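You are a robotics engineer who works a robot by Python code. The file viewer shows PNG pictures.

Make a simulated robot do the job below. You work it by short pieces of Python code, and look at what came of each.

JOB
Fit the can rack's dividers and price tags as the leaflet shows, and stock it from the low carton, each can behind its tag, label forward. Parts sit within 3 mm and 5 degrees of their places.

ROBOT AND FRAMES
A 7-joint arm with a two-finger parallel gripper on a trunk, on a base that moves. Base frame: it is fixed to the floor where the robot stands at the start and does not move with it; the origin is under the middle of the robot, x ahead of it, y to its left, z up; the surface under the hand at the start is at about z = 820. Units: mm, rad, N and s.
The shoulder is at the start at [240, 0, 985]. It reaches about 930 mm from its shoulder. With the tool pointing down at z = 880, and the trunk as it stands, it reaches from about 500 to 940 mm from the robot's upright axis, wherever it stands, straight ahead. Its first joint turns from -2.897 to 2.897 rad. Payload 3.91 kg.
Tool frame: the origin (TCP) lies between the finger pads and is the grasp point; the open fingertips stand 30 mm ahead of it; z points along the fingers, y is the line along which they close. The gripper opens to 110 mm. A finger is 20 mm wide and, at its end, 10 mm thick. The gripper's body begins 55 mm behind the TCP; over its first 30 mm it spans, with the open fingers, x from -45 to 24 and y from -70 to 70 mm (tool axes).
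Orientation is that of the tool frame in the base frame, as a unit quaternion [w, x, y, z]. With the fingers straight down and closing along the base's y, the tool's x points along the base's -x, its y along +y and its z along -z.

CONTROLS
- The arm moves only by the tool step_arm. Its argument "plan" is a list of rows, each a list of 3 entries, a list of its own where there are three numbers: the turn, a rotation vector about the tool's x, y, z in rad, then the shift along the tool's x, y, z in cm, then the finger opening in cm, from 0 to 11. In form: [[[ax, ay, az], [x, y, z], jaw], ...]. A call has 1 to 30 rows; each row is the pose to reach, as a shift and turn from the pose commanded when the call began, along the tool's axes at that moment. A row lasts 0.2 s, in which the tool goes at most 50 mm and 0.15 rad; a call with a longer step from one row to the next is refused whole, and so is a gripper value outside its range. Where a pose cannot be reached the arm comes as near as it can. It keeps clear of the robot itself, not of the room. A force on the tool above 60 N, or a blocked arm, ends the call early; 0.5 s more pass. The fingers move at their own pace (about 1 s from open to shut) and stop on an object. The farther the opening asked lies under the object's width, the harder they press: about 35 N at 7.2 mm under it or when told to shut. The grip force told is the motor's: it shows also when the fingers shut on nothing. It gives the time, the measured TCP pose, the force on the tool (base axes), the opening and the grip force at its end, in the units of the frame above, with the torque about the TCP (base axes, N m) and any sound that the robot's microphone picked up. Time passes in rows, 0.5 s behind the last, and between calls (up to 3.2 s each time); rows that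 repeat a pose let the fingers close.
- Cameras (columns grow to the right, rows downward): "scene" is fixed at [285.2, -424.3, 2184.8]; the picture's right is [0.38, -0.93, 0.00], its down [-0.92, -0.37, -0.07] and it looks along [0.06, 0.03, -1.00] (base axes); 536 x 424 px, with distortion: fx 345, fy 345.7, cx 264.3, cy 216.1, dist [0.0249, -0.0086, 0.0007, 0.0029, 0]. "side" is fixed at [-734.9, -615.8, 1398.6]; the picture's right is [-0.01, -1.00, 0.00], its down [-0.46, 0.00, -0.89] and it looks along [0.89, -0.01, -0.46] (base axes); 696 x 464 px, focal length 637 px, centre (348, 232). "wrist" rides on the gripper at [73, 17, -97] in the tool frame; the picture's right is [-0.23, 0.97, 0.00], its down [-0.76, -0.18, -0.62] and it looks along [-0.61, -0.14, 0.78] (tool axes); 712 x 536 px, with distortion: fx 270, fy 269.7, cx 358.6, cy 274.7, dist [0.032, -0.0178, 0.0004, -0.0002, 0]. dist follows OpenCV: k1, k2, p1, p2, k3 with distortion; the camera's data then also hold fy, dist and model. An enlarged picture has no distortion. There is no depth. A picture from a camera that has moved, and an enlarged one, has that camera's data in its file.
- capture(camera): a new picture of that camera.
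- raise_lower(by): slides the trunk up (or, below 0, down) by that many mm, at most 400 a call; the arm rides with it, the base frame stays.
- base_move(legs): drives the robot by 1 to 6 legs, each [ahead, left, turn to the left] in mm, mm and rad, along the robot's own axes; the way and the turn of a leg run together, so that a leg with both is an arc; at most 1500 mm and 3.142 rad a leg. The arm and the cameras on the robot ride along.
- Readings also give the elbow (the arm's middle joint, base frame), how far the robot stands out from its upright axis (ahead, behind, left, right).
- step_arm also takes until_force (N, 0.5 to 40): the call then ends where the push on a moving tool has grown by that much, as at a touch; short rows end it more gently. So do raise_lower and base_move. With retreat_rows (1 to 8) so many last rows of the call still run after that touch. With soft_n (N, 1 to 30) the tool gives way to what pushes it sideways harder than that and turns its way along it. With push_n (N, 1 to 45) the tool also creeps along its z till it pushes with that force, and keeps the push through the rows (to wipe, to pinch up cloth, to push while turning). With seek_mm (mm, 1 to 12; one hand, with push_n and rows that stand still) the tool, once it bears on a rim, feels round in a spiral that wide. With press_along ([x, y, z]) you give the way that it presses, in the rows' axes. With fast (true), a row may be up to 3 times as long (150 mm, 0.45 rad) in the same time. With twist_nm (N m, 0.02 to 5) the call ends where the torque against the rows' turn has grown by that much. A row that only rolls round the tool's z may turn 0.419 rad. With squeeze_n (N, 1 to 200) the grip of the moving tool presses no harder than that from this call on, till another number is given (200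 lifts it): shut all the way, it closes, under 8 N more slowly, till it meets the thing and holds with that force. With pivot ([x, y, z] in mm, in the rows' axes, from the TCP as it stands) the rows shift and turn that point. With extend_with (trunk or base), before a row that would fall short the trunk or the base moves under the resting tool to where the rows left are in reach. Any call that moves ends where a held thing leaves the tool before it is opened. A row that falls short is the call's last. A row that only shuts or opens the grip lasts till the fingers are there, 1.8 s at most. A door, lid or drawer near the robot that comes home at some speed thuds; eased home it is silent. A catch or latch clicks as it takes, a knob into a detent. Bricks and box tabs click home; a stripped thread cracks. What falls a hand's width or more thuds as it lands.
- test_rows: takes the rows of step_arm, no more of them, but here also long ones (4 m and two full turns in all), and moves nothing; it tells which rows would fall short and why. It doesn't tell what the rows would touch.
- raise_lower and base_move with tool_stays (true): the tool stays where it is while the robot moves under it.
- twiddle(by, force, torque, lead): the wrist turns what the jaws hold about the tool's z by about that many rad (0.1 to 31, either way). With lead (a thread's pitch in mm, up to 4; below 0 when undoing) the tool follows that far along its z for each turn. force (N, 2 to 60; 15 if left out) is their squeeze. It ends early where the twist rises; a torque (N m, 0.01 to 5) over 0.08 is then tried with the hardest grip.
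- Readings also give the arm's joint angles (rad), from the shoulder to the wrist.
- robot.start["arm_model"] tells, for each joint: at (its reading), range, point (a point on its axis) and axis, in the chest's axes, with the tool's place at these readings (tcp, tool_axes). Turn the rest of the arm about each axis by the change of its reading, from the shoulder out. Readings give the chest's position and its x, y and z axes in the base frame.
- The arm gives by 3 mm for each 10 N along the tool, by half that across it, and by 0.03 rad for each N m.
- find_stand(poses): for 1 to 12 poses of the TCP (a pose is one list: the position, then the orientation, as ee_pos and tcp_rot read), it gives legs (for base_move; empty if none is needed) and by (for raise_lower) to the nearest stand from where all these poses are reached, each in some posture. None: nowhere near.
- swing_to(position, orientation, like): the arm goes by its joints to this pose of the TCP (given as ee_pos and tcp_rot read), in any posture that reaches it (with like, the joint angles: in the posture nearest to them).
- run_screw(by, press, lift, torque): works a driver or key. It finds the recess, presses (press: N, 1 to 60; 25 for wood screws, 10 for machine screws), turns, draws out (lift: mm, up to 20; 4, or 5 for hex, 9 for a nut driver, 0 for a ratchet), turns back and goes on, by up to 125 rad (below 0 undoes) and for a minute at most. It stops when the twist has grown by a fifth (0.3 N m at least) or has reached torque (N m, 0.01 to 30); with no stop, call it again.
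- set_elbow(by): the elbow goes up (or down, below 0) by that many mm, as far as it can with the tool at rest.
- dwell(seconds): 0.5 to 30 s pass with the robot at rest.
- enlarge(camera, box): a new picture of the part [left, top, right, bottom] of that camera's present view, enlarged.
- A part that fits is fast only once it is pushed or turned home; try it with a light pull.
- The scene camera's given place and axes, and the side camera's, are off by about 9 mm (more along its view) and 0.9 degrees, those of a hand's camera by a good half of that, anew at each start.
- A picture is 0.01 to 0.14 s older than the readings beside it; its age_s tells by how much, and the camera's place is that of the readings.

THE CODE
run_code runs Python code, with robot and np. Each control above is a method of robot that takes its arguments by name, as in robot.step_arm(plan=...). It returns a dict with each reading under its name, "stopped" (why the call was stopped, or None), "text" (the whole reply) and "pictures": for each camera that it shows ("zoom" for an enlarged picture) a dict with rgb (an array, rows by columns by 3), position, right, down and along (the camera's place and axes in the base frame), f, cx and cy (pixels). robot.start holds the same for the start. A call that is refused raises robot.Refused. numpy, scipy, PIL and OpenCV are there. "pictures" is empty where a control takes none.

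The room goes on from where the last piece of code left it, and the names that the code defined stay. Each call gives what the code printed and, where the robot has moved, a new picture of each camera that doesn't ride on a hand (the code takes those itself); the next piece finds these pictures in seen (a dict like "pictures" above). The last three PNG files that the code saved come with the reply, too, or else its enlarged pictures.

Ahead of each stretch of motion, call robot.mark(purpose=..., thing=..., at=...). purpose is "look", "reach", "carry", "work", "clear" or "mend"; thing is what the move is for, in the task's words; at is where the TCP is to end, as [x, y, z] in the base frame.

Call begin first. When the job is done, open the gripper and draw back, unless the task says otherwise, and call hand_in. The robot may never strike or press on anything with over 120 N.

Request:
begin()

```text
The code runs in /workdir/runs/start0.
t: 0.0
ee_pos: [361.2, -319.0, 1086.1]
tcp_rot: [0.0, 0.0, 1.0, 0.0]
force: [1.1, -0.2, -0.1]
wrist_torque: [0.0, -0.02, 0.01]
opening: 110.1
gripper_force: 0.0
joint angles: [0.014, 2.056, 0.977, 1.963, 0.869, 1.854, 0.909]
elbow: [551.0, -38.6, 1169.2]
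trunk travel left (down, up): [-500.0, 182.0]
robot x, y, heading: [1.8, -2.4, 0.005]
stands out: [627.0, 340.0, 340.0, 388.0]
chest position: [140.4, 0.0, 985.7]
chest axes: [[1.0, 0.0, 0.0], [0.0, 1.0, 0.0], [0.0, 0.0, 1.0]]
at 0 s; pictures: scene, side
```

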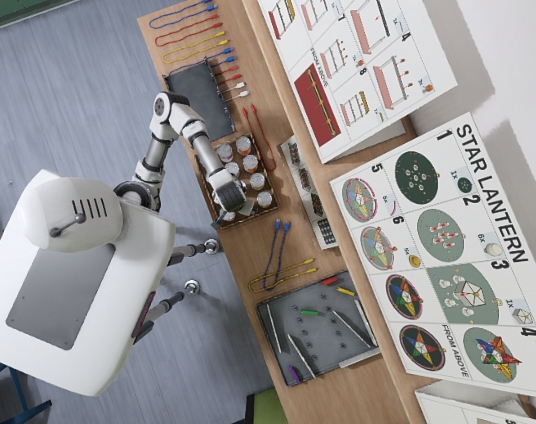

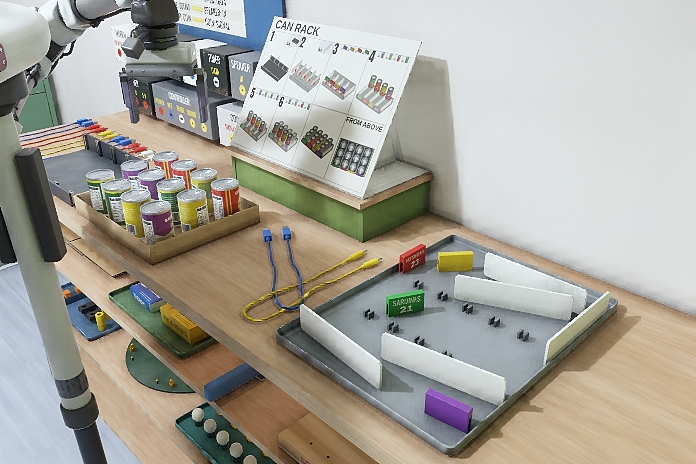

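```python
print(robot.start.keys())
for k,v in robot.start.items():
    if k!='pictures': print(k,v)
for k,v in robot.start['pictures'].items():
    print(k,{a:b for a,b in v.items() if a!='rgb'})
r=robot.enlarge(camera='side',box=[230,10,430,200])
print(r['text'])
r=robot.enlarge(camera='side',box=[30,110,270,270])
r=robot.enlarge(camera='side',box=[270,220,630,460])
```

```text
dict_keys(['stopped', 'text', 't', 'ee_pos', 'tcp_rot', 'force', 'wrist_torque', 'opening', 'gripper_force', 'joint angles', 'elbow', 'trunk travel left (down, up)', 'robot x, y, heading', 'stands out', 'chest position', 'chest axes', 'pictures', 'arm_model'])
stopped None
text t: 0.0
ee_pos: [361.2, -319.0, 1086.1]
tcp_rot: [0.0, 0.0, 1.0, 0.0]
force: [1.1, -0.2, -0.1]
wrist_torque: [0.0, -0.02, 0.01]
opening: 110.1
gripper_force: 0.0
joint angles: [0.014, 2.056, 0.977, 1.963, 0.869, 1.854, 0.909]
elbow: [551.0, -38.6, 1169.2]
trunk travel left (down, up): [-500.0, 182.0]
robot x, y, heading: [1.8, -2.4, 0.005]
stands out: [627.0, 340.0, 340.0, 388.0]
chest position: [140.4, 0.0, 985.7]
chest axes: [[1.0, 0.0, 0.0], [0.0, 1.0, 0.0], [0.0, 0.0, 1.0]]
t 0.0
ee_pos [361.2, -319.0, 1086.1]
tcp_rot [0.0, 0.0, 1.0, 0.0]
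force [1.1, -0.2, -0.1]
wrist_torque [0.0, -0.02, 0.01]
opening 110.1
gripper_force 0.0
joint angles [0.014, 2.056, 0.977, 1.963, 0.869, 1.854, 0.909]
elbow [551.0, -38.6, 1169.2]
trunk travel left (down, up) [-500.0, 182.0]
robot x, y, heading [1.8, -2.4, 0.005]
stands out [627.0, 340.0, 340.0, 388.0]
chest position [140.4, 0.0, 985.7]
chest axes [[1.0, 0.0, 0.0], [0.0, 1.0, 0.0], [0.0, 0.0, 1.0]]
arm_model {'at': [0.01431, 2.05565, 0.97773, 1.96367, 0.86952, 1.85267, 0.90879], 'range': [[-2.86234, 2.86234], [-1.15192, 2.16421], [-2.56563, 2.56563], [0.03491, 2.56563], [-2.86234, 2.86234], [-2.00713, 2.00713], [-3.00197, 3.00197]], 'point': [[100.0, 0.0, 100.0], [100.0, 0.0, 0.0], [195.5, -1.4, 50.3], [408.9, -33.7, 185.2], [366.0, -132.5, 239.2], [221.5, -318.0, 307.3], [221.5, -318.0, 237.3]], 'axis': [[0.0, 0.0, -1.0], [-0.0143, -0.9999, 0.0], [0.8847, -0.0126, 0.466], [0.3784, -0.5644, -0.7337], [-0.5903, -0.7577, 0.2784], [0.7889, -0.6145, 0.0002], [0.0, -0.0002, -1.0]], 'slides': [False, False, False, False, False, False, False], 'tcp': [221.5, -318.0, 102.3], 'tool_axes': [[-1.0, -0.0003, 0.0], [-0.0003, 1.0, -0.0002], [0.0, -0.0002, -1.0]]}
scene {'position': array([ 285.2, -424.3, 2184.8]), 'right': array([ 0.3752, -0.927 ,  0.    ]), 'down': array([-0.9248, -0.3743, -0.0676]), 'along': array([ 0.0626,  0.0254, -0.9977]), 'f': 345.0, 'cx': 264.3, 'cy': 216.1, 'fy': 345.7, 'dist': array([ 0.0249, -0.0086,  0.0007,  0.0029,  0.    ]), 'model': 'radial', 'age_s': 0.098}
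wrist {'position': array([ 288.9, -300.8, 1185.1]), 'right': array([ 2.275e-01,  9.738e-01, -3.000e-04]), 'down': array([ 0.7613, -0.1777,  0.6235]), 'along': array([ 0.6071, -0.1421, -0.7818]), 'f': 270.0, 'cx': 358.6, 'cy': 274.7, 'fy': 269.7, 'dist': array([ 0.032 , -0.0178,  0.0004, -0.0002,  0.    ]), 'model': 'radial', 'age_s': 0.095}
side {'position': array([-734.9, -615.8, 1398.6]), 'right': array([-0.006, -1.   ,  0.   ]), 'down': array([-0.4583,  0.0028, -0.8888]), 'along': array([ 0.8888, -0.0054, -0.4583]), 'f': 637.4, 'cx': 348.0, 'cy': 232.0, 'age_s': 0.084}
2.44 times; it has an f, cx and cy of its own
at 0 s; pictures: 002_zoom.png, 003_zoom.png, 004_zoom.png
```

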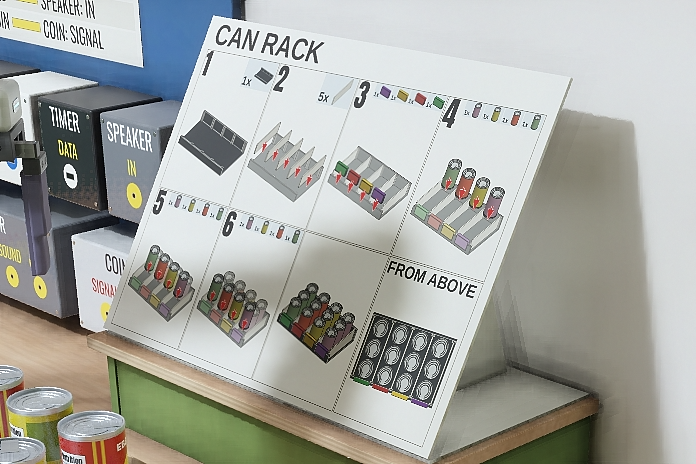

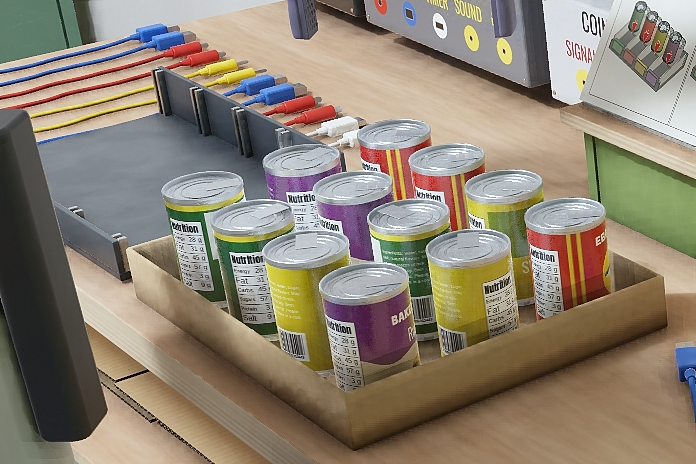

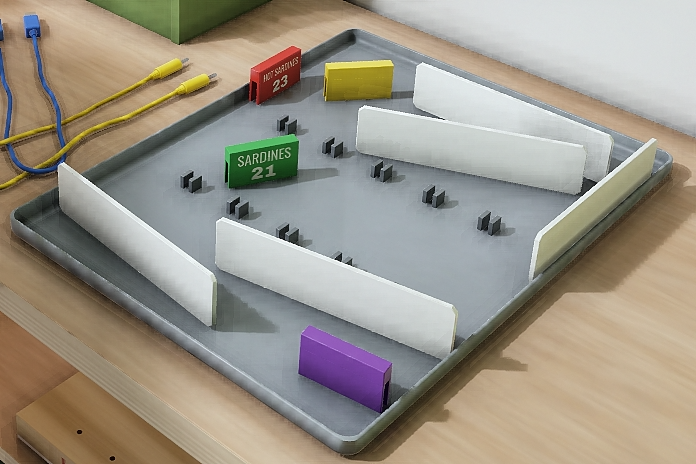

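```python
r=robot.enlarge(camera='side',box=[250,30,350,105])
r=robot.enlarge(camera='side',box=[315,40,420,125])
r=robot.enlarge(camera='side',box=[290,105,395,190])
```

```text
at 0 s; pictures: 005_zoom.png, 006_zoom.png, 007_zoom.png
```

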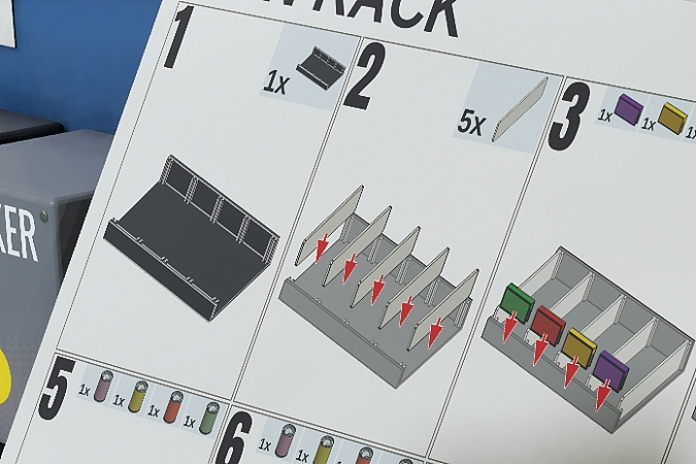

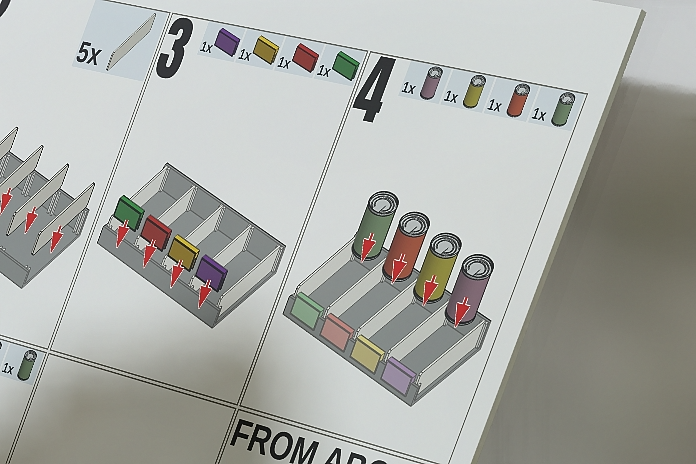

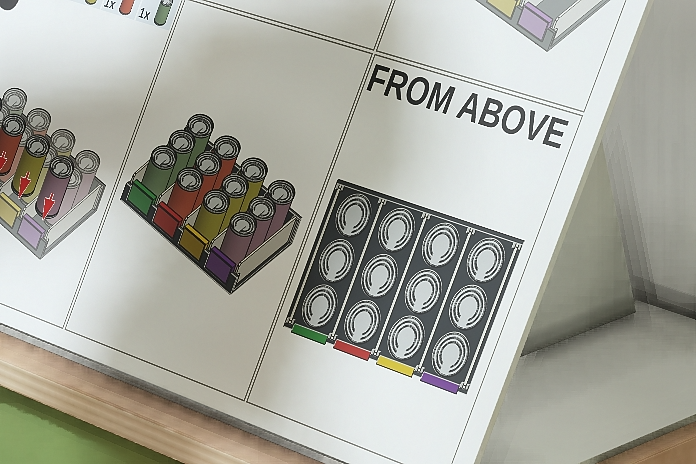

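```python
from PIL import Image
def save(p,name):
    Image.fromarray(p['rgb'] if isinstance(p,dict) else p).save(name)
r=robot.capture(camera='wrist')
print(r['text'])
save(r['pictures']['wrist'],'w.png')
r=robot.enlarge(camera='scene',box=[140,40,300,240]);save(r['pictures']['zoom'],'z1.png')
r=robot.enlarge(camera='scene',box=[240,250,400,400]);save(r['pictures']['zoom'],'z2.png')
```

```text
taken
at 0 s; pictures: w.png, z1.png, z2.png
```

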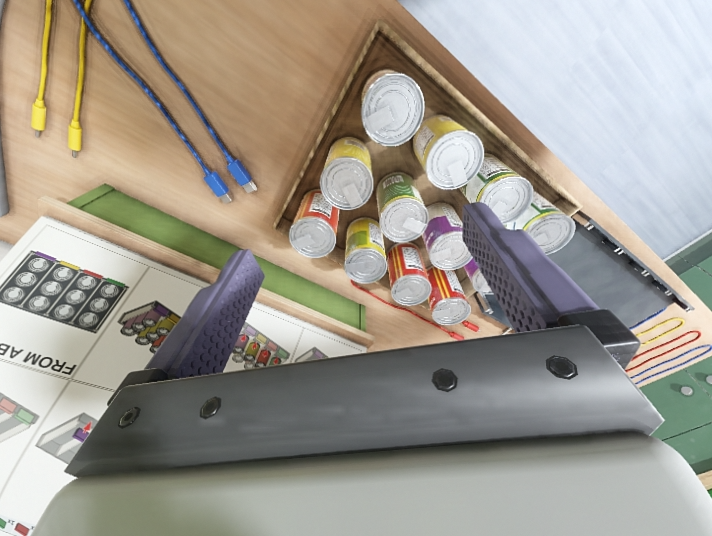

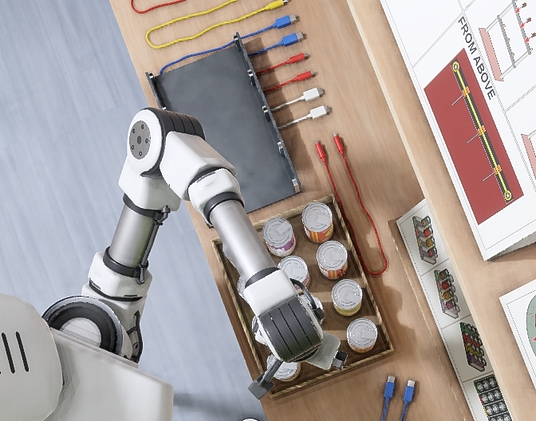

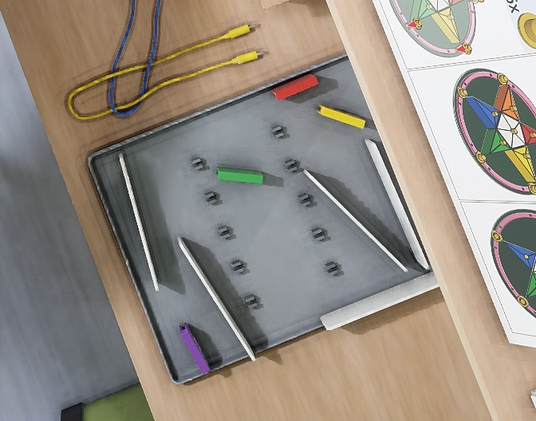

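```python
import cv2
from scipy.spatial.transform import Rotation as Rot
def camR(p): 
    R=np.array([p['right'],p['down'],p['along']],float)
    U,S,Vt=np.linalg.svd(R); return U@Vt
def camK(p): return np.array([[p['f'],0,p['cx']],[0,p.get('fy',p['f']),p['cy']],[0,0,1.]])
def camD(p): return np.array(p.get('dist',np.zeros(5)),float)
def proj(p,X):
    X=np.atleast_2d(np.array(X,float)); c=(X-p['position'])@camR(p).T
    x=c[:,0]/c[:,2]; y=c[:,1]/c[:,2]; k1,k2,p1,p2,k3=camD(p); r2=x*x+y*y
    rad=1+k1*r2+k2*r2*r2+k3*r2**3
    xd=x*rad+2*p1*x*y+p2*(r2+2*x*x); yd=y*rad+p1*(r2+2*y*y)+2*p2*x*y
    K=camK(p); return np.stack([K[0,0]*xd+K[0,2],K[1,1]*yd+K[1,2]],1)
def ray(p,uv):
    uv=np.atleast_2d(np.array(uv,float))
    n=cv2.undistortPointsIter(uv.reshape(-1,1,2),camK(p),camD(p),None,None,(cv2.TERM_CRITERIA_COUNT,50,0)).reshape(-1,2)
    d=np.c_[n,np.ones(len(n))]@camR(p); return d/np.linalg.norm(d,axis=1,keepdims=True)
def onz(p,uv,z):
    d=ray(p,uv); t=(z-p['position'][2])/d[:,2]; return p['position']+d*t[:,None]
def tri(obs):
    A=np.zeros((3,3));b=np.zeros(3)
    for p,uv in obs:
        d=ray(p,uv)[0];M=np.eye(3)-np.outer(d,d);A+=M;b+=M@p['position']
    X=np.linalg.solve(A,b)
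    return X,[np.round(proj(p,X)[0]-np.array(uv),1) for p,uv in obs]
np.set_printoptions(precision=2,suppress=True,linewidth=160)
S0=robot.start['pictures']
def Z(cam,box): return robot.enlarge(camera=cam,box=box)['pictures']['zoom']
def rect(p,z,c,w,h,s=1.0,ang=0):
    # top view: up = direction ang, centre c, w,h mm ; s px/mm
    u=np.array([np.cos(ang),np.sin(ang)]); rgt=np.array([np.sin(ang),-np.cos(ang)])
    W,H=int(w*s),int(h*s)
    jj,ii=np.meshgrid(np.arange(W),np.arange(H))
    P=np.array(c[:2])+((jj-W/2)/s)[...,None]*rgt-((ii-H/2)/s)[...,None]*u
    X=np.c_[P.reshape(-1,2),np.full(W*H,z)]
    uv=proj(p,X).reshape(H,W,2).astype(np.float32)
    return cv2.remap(p['rgb'],uv[...,0],uv[...,1],cv2.INTER_CUBIC)
sc=S0['scene'];sd=S0['side']
print(onz(sc,[[137,19],[287,423]],820))
print(onz(sd,[[275,347],[400,445]],820))
img=rect(sc,820,[400,-450],1600,1100,0.6);save(img,'r.png')
```

```text
[[ 923.53  398.64  820.  ]
 [-321.91 -761.05  820.  ]]
[[  19.65 -513.24  820.  ]
 [-171.75 -681.69  820.  ]]
at 0 s; pictures: r.png
```

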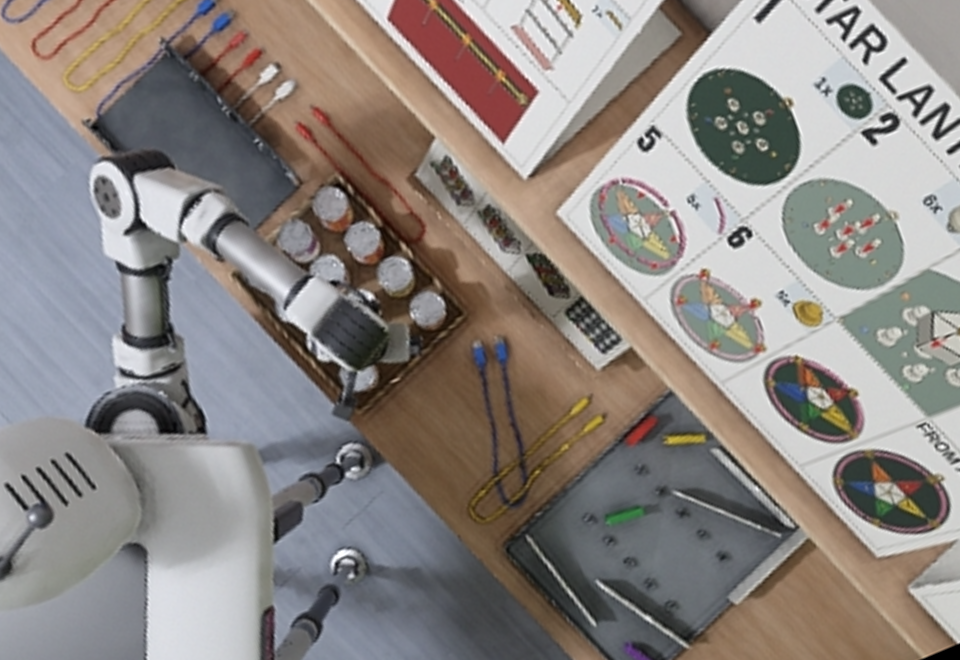

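```python
a=Z('scene',[0,140,260,424]);save(a,'z1.png')
a=Z('side',[0,0,250,200]);save(a,'z2.png')
a=Z('side',[0,200,330,464]);save(a,'z3.png')
```

```text
at 0 s; pictures: z1.png, z2.png, z3.png
```

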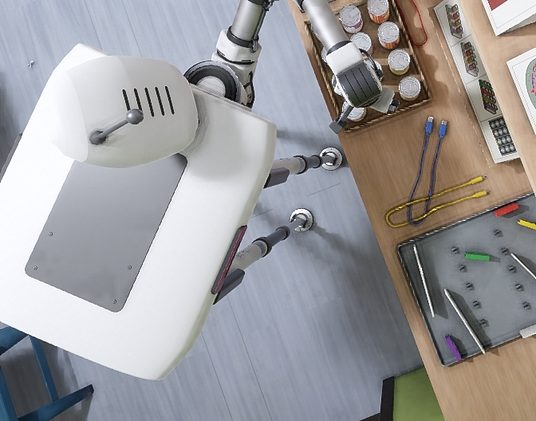

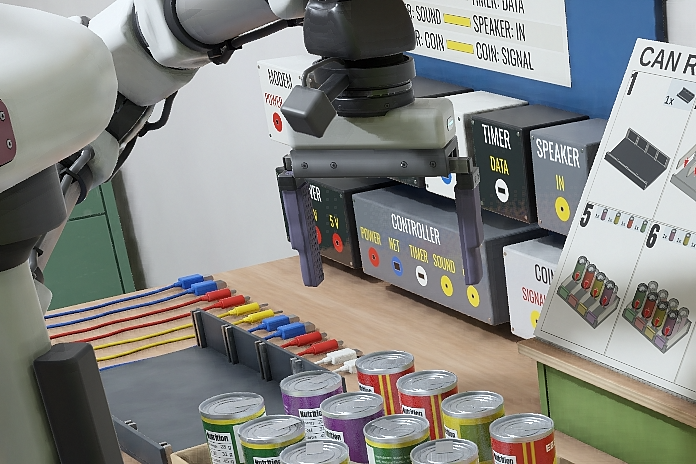

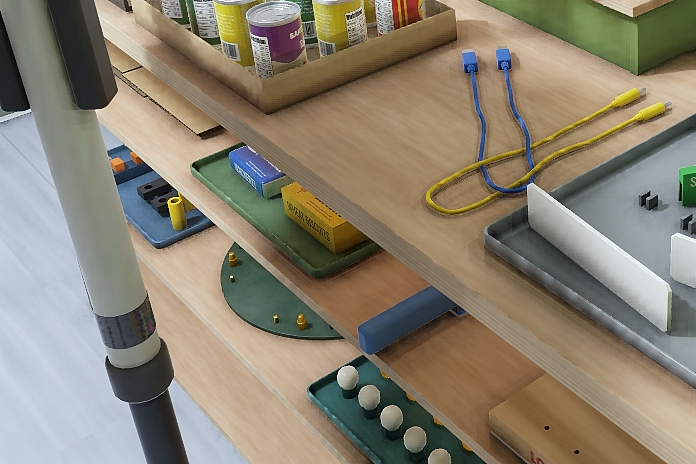

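```python
a=Z('side',[40,125,156,202]);save(a,'z1.png');print({k:v for k,v in a.items() if k!='rgb'},a['rgb'].shape)
a=Z('scene',[155,50,245,140]);save(a,'z2.png');print({k:v for k,v in a.items() if k!='rgb'},a['rgb'].shape)
a=Z('wrist',[560,195,712,340]);save(a,'z3.png');print({k:v for k,v in a.items() if k!='rgb'},a['rgb'].shape)
import time
```

```text
{'position': array([-734.9, -615.8, 1398.6]), 'right': array([-0.01, -1.  ,  0.  ]), 'down': array([-0.46,  0.  , -0.89]), 'along': array([ 0.89, -0.01, -0.46]), 'f': 3824.5, 'cx': 1848.0, 'cy': 643.0, 'age_s': 0.084} (464, 696, 3)
{'position': array([ 285.2, -424.3, 2184.8]), 'right': array([ 0.38, -0.93,  0.  ]), 'down': array([-0.92, -0.37, -0.07]), 'along': array([ 0.06,  0.03, -1.  ]), 'f': 1627.1, 'cx': 571.1, 'cy': 778.8, 'age_s': 0.098} (421, 536, 3)
{'position': array([ 288.9, -300.8, 1185.1]), 'right': array([ 0.23,  0.97, -0.  ]), 'down': array([ 0.76, -0.18,  0.62]), 'along': array([ 0.61, -0.14, -0.78]), 'f': 1002.2, 'cx': -669.8, 'cy': 297.0, 'age_s': 0.095} (539, 712, 3)
at 0 s; pictures: z1.png, z2.png, z3.png
```

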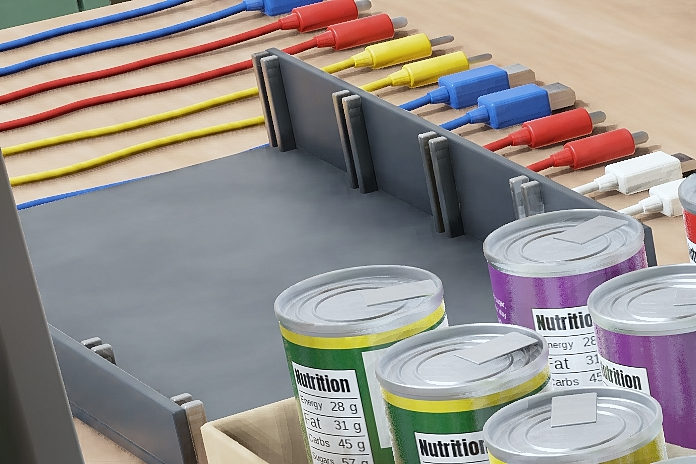

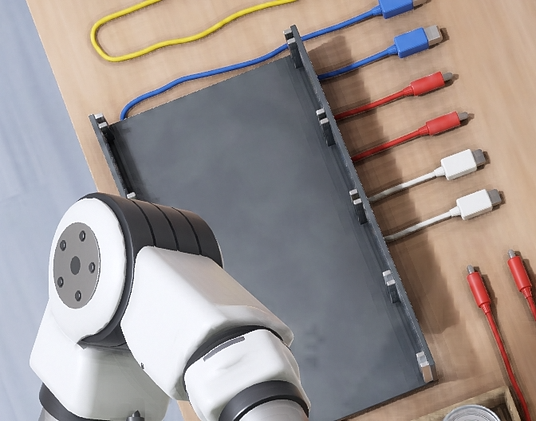

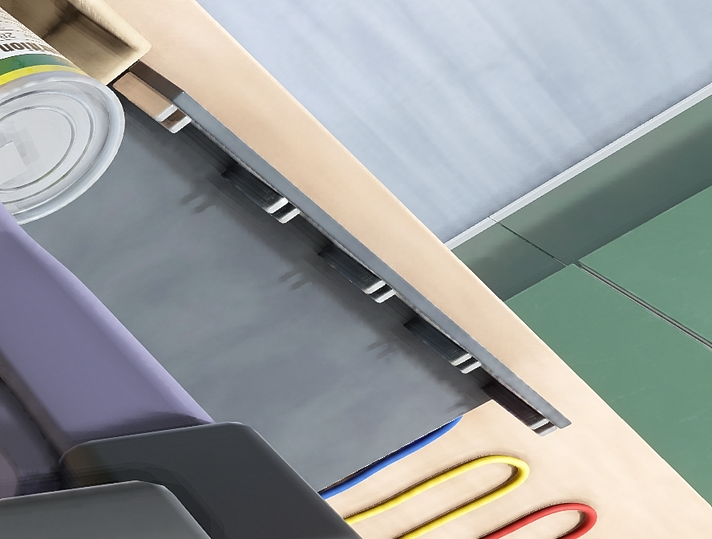

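```python
import pickle,os
SZ={'scene':(536,424),'side':(696,464),'wrist':(712,536)}
def mosaic(cam,box=None,s=4.0):
    W0,H0=SZ[cam]
    if box is None: box=[0,0,W0,H0]
    tw,th=W0/s,H0/s
    nx=max(1,int(np.ceil((box[2]-box[0]-tw)/(tw*0.88)))+1); ny=max(1,int(np.ceil((box[3]-box[1]-th)/(th*0.88)))+1)
    xs=np.linspace(box[0],max(box[0],box[2]-tw),nx); ys=np.linspace(box[1],max(box[1],box[3]-th),ny)
    tiles=[]
    for y in ys:
        for x in xs:
            x0=int(round(min(x,W0-tw)));y0=int(round(min(y,H0-th)))
            tiles.append(Z(cam,[x0,y0,min(W0,int(round(x0+tw))),min(H0,int(round(y0+th)))]))
    F=float(np.median([t['f'] for t in tiles]))
    lo=np.min([[-t['cx']/t['f'],-t['cy']/t['f']] for t in tiles],0)*F
    hi=np.max([[(t['rgb'].shape[1]-t['cx'])/t['f'],(t['rgb'].shape[0]-t['cy'])/t['f']] for t in tiles],0)*F
    cx,cy=-np.floor(lo); W,H=np.ceil(hi+[cx,cy]).astype(int)
    acc=np.zeros((H,W,3),np.float32);wt=np.zeros((H,W),np.float32)
    for t in tiles:
        k=F/t['f'];h,w=t['rgb'].shape[:2]
        # pixel-edge convention kept: u_m+0.5 = k*(u_t+0.5-cx_t)+cx
        M=np.array([[k,0,cx-k*t['cx']+0.5*k-0.5],[0,k,cy-k*t['cy']+0.5*k-0.5]])
        wy=np.minimum(np.arange(h)+1,h-np.arange(h));wx=np.minimum(np.arange(w)+1,w-np.arange(w))
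        ww=(np.minimum(np.minimum.outer(wy,wx),30)/30.).astype(np.float32)**2
        im=cv2.warpAffine(t['rgb'].astype(np.float32),M,(W,H),flags=cv2.INTER_CUBIC,borderMode=cv2.BORDER_REPLICATE)
        w2=cv2.warpAffine(ww,M,(W,H))
        acc+=im*w2[...,None];wt+=w2
    t=tiles[0]
    return dict(rgb=np.clip(acc/np.maximum(wt,1e-6)[...,None],0,255).astype(np.uint8),position=np.array(t['position']),right=t['right'],down=t['down'],along=t['along'],f=F,cx=cx-0.5,cy=cy-0.5,cam=cam)
t0=time.time()
M={}
M['scene0']=mosaic('scene',[130,0,450,424],6); print(time.time()-t0)
M['side0']=mosaic('side',[0,0,640,464],6); print(time.time()-t0)
M['w0']=mosaic('wrist',[0,0,712,400],4); print(time.time()-t0)
for k in M: print(k,M[k]['rgb'].shape,M[k]['f'],M[k]['cx'],M[k]['cy'])
pickle.dump(M,open('M0.pkl','wb'))
for i,k in enumerate(M): save(cv2.resize(M[k]['rgb'],None,fx=0.33,fy=0.33,interpolation=cv2.INTER_AREA),f'z{i}.png')
```

```text
36.112703800201416
128.01590538024902
166.80858254432678
scene0 (2507, 1909, 3) 2059.2 804.5 1278.5
side0 (2784, 3840, 3) 3824.5 2087.5 1391.5
w0 (1746, 3172, 3) 1078.4 1608.5 1234.5
at 0 s; pictures: z0.png, z1.png, z2.png
```

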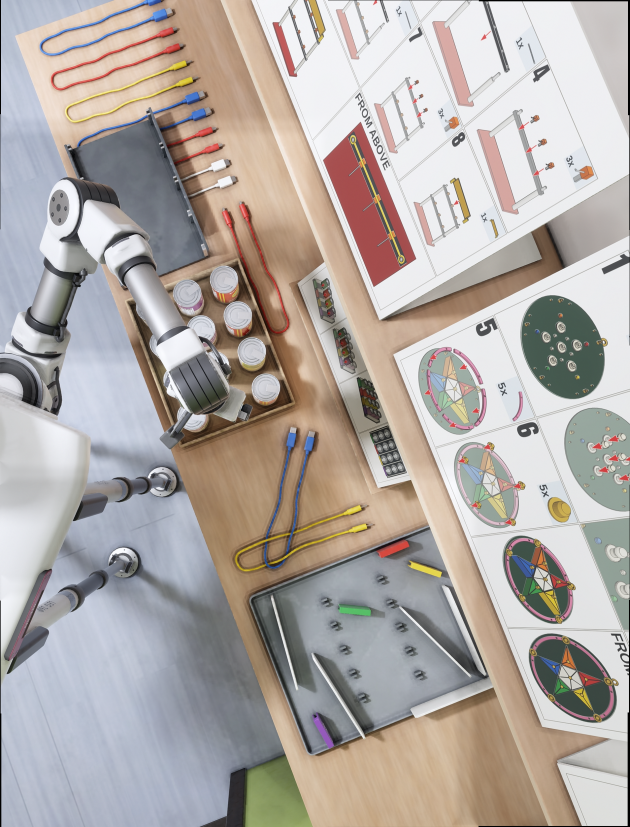

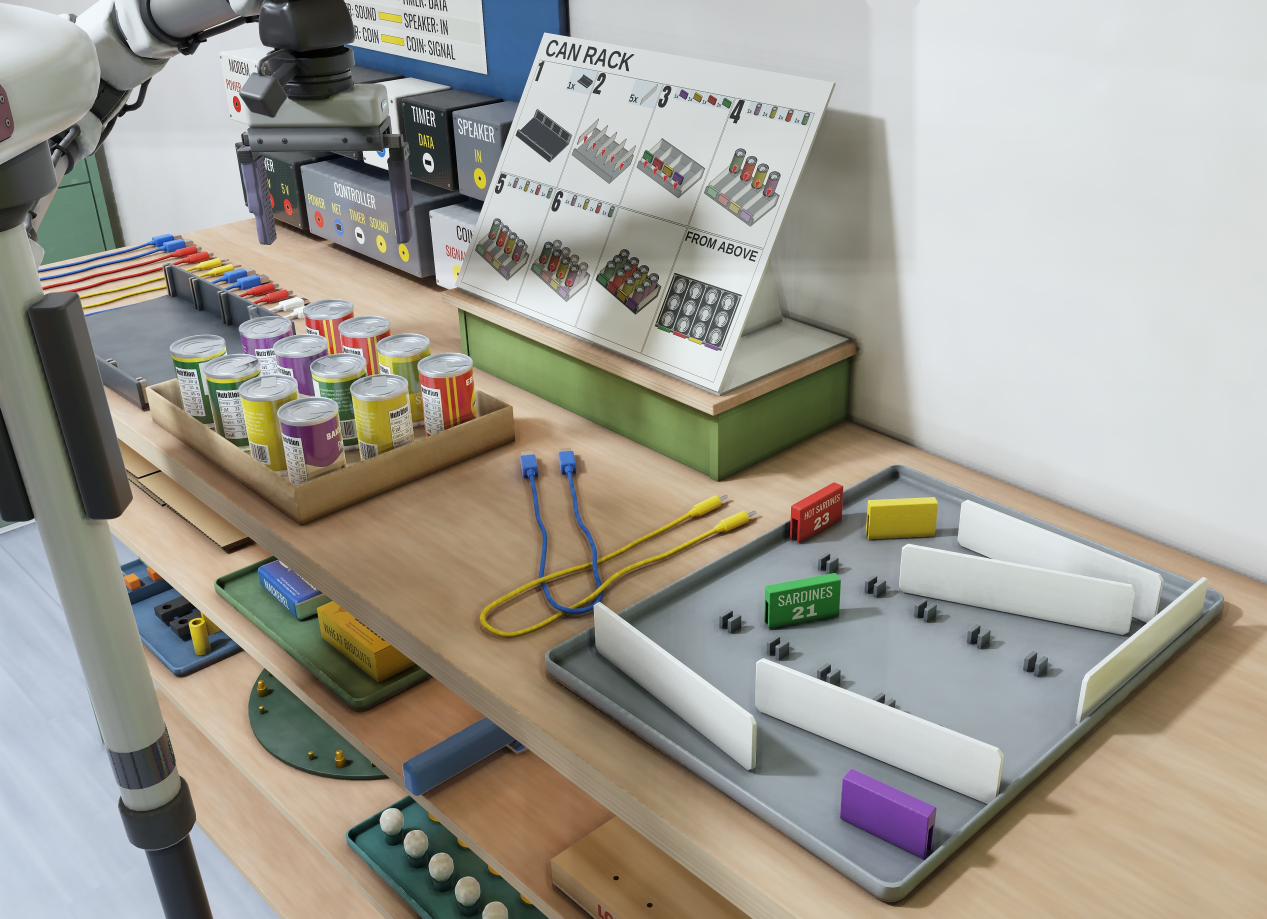

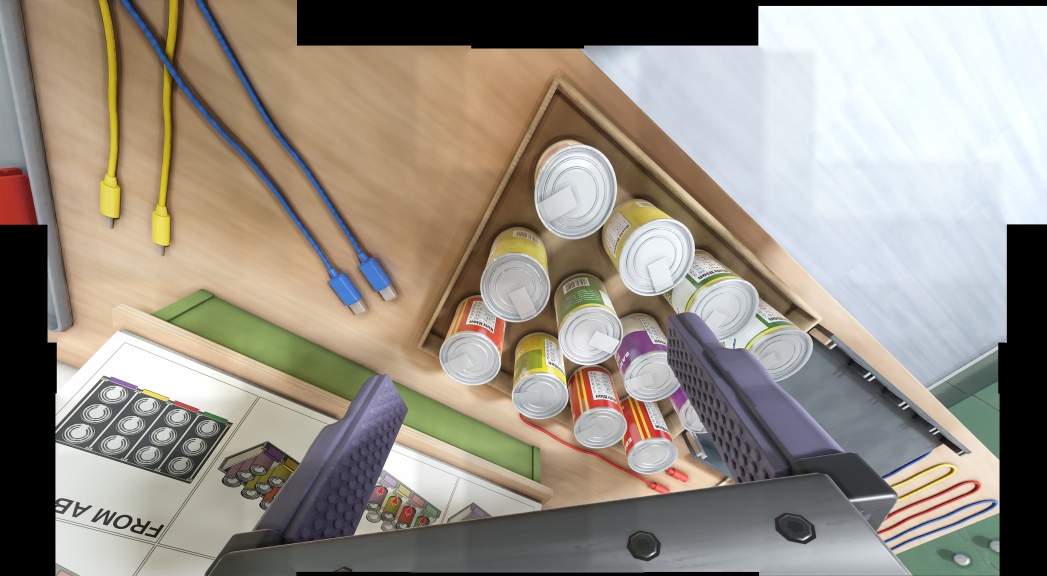

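```python
def crop(p,box,name,k=None,pts=None,lines=None,step=None,gain=None):
    x0,y0,x1,y1=[int(v) for v in box]
    H,W=p['rgb'].shape[:2]; x0=max(x0,0);y0=max(y0,0);x1=min(x1,W);y1=min(y1,H)
    im=p['rgb'][y0:y1,x0:x1]
    if k is None: k=min(1200/(x1-x0),1000/(y1-y0))
    im=cv2.resize(im,None,fx=k,fy=k,interpolation=cv2.INTER_CUBIC if k>1 else cv2.INTER_AREA).copy()
    if gain: im=(255*(im/255.)**gain).astype(np.uint8)
    if step is None: step=[s for s in (5,10,20,50,100,200,500) if s*k>=70][0]
    T=lambda u,v:((u-x0+0.5)*k-0.5,(v-y0+0.5)*k-0.5)
    for x in range((x0//step+1)*step,x1,step):
        X=int(round(T(x,0)[0]));cv2.line(im,(X,0),(X,10),(255,0,255),1);cv2.putText(im,str(x),(X-18,24),0,0.42,(255,0,255),1,cv2.LINE_AA)
        for y in range((y0//step+1)*step,y1,step):
            Y=int(round(T(0,y)[1]));cv2.drawMarker(im,(X,Y),(255,0,255),cv2.MARKER_CROSS,4,1)
    for y in range((y0//step+1)*step,y1,step):
        Y=int(round(T(0,y)[1]));cv2.line(im,(0,Y),(10,Y),(255,0,255),1);cv2.putText(im,str(y),(12,Y+4),0,0.42,(255,0,255),1,cv2.LINE_AA)
    if pts is not None:
        for u,v in pts:
            X,Y=T(u,v)
            if abs(X)<1e4 and abs(Y)<1e4: cv2.circle(im,(int(X*16),int(Y*16)),3*16,(255,0,0),1,cv2.LINE_AA,4)
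    if lines is not None:
        for L in lines:
            q=np.array([T(u,v) for u,v in L]); 
            if np.abs(q).max()<1e5: cv2.polylines(im,[(q*16).astype(np.int32)],False,(0,255,0),1,cv2.LINE_AA,4)
    if name: save(im,name)
    return im
crop(M['scene0'],[700,1550,1550,2320],'z1.png')
crop(M['side0'],[1600,1750,3100,2780],'z2.png')
crop(M['side0'],[2300,1350,3750,2300],'z3.png');
```

```text
at 0 s; pictures: z1.png, z2.png, z3.png
```

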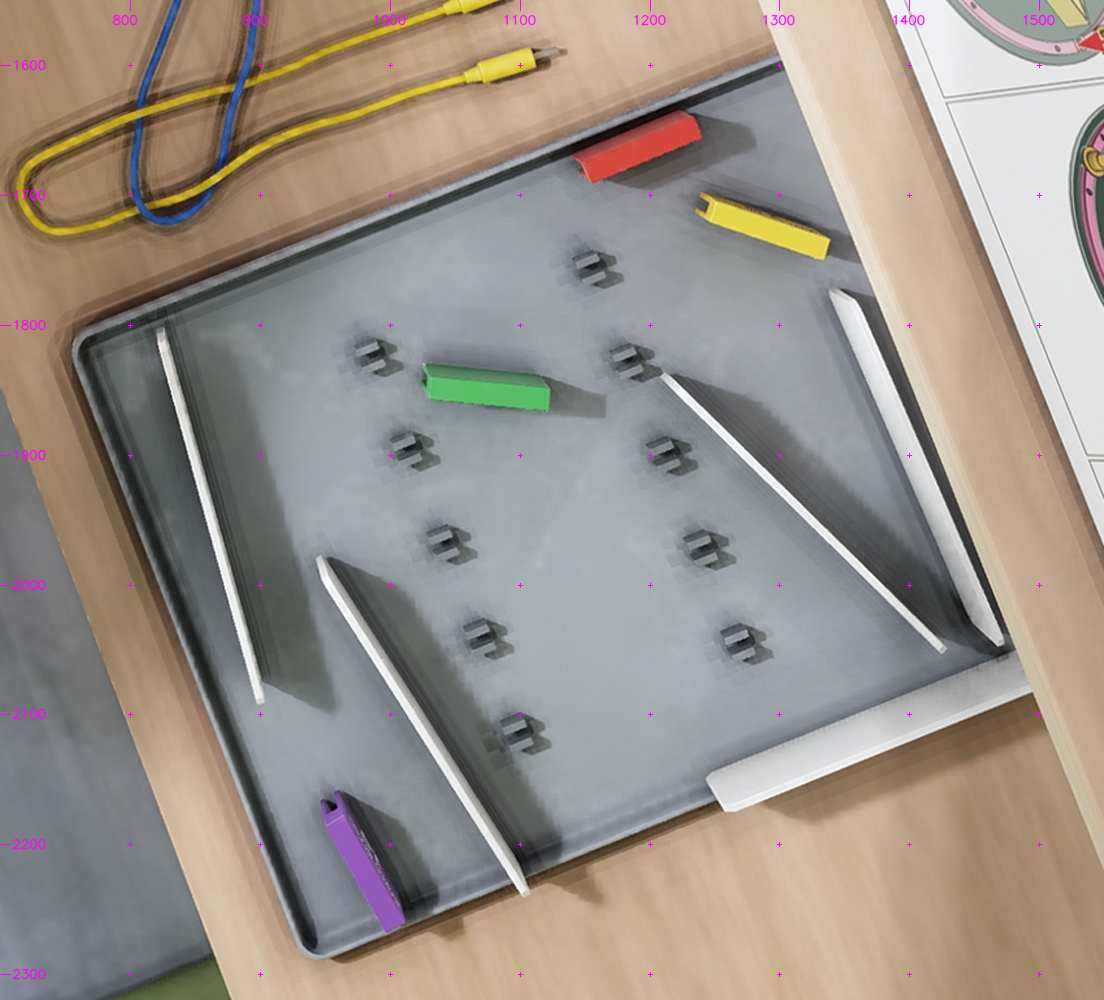

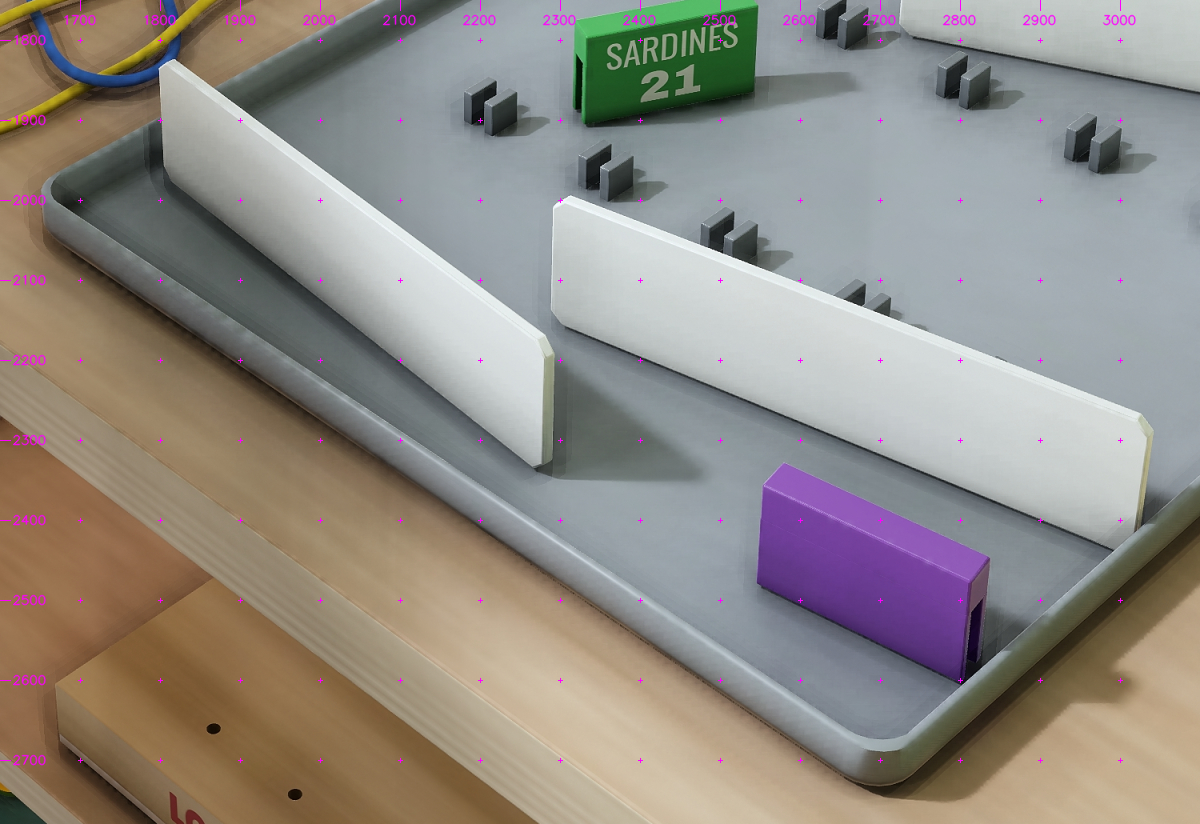

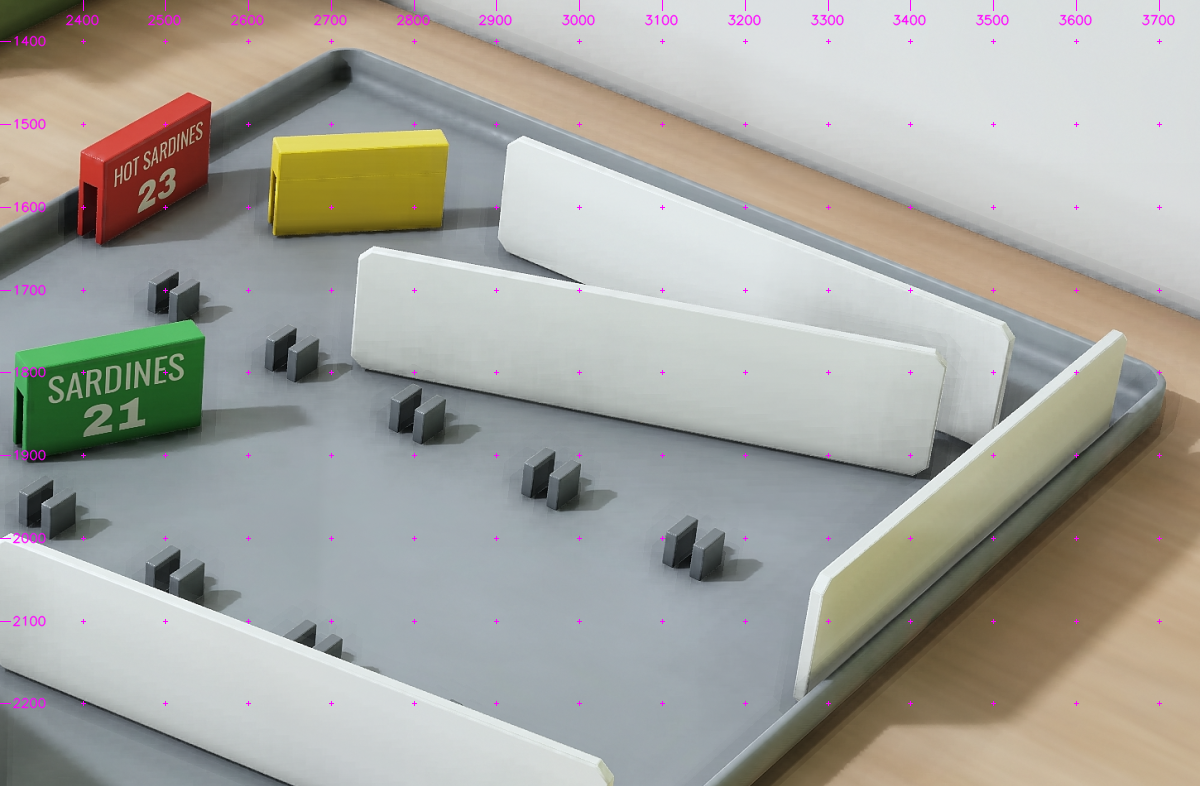

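```python
crop(M['scene0'],[330,720,1000,1420],'z1.png')
crop(M['side0'],[400,850,1650,1620],'z2.png')
crop(M['w0'],[1200,180,2600,1520],'z3.png');
```

```text
at 0 s; pictures: z1.png, z2.png, z3.png
```

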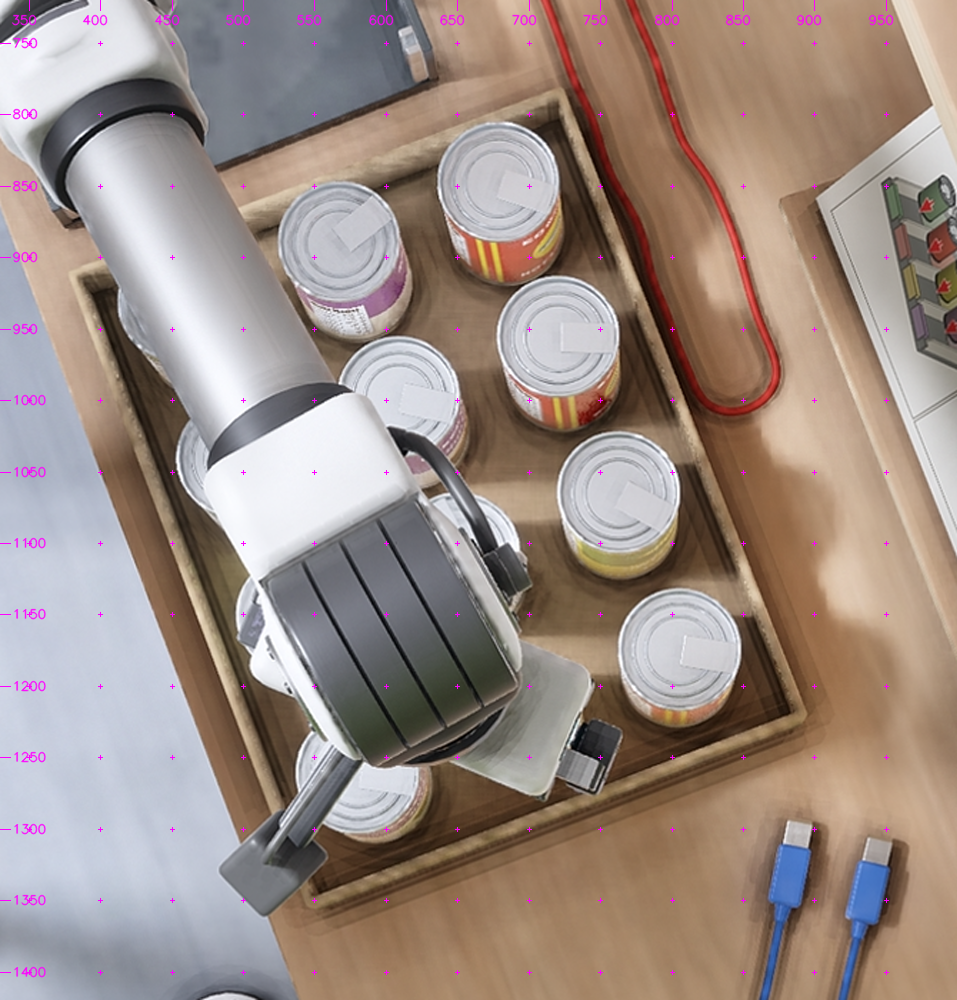

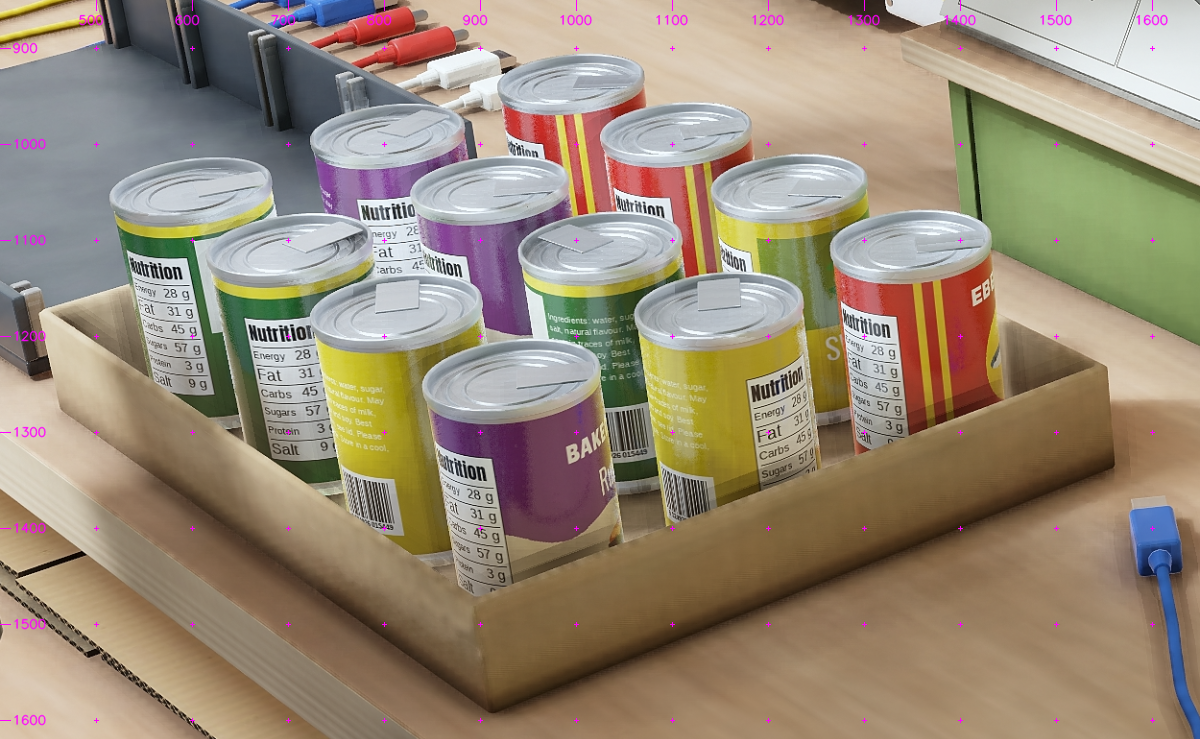

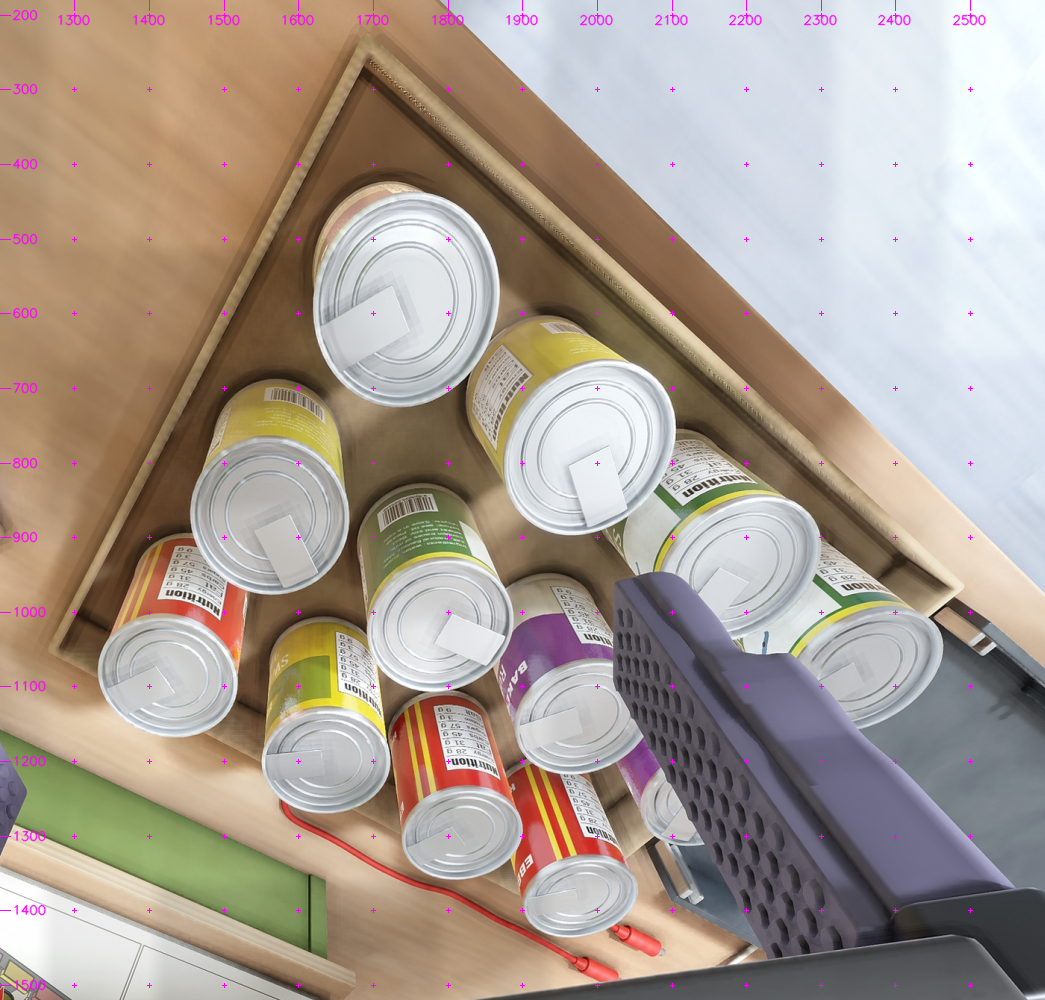

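```python
crop(M['scene0'],[800,1250,1330,1730],'z1.png')
crop(M['side0'],[1500,1150,2600,1720],'z2.png')
crop(M['w0'],[0,450,1300,1150],'z3.png');
```

```text
at 0 s; pictures: z1.png, z2.png, z3.png
```

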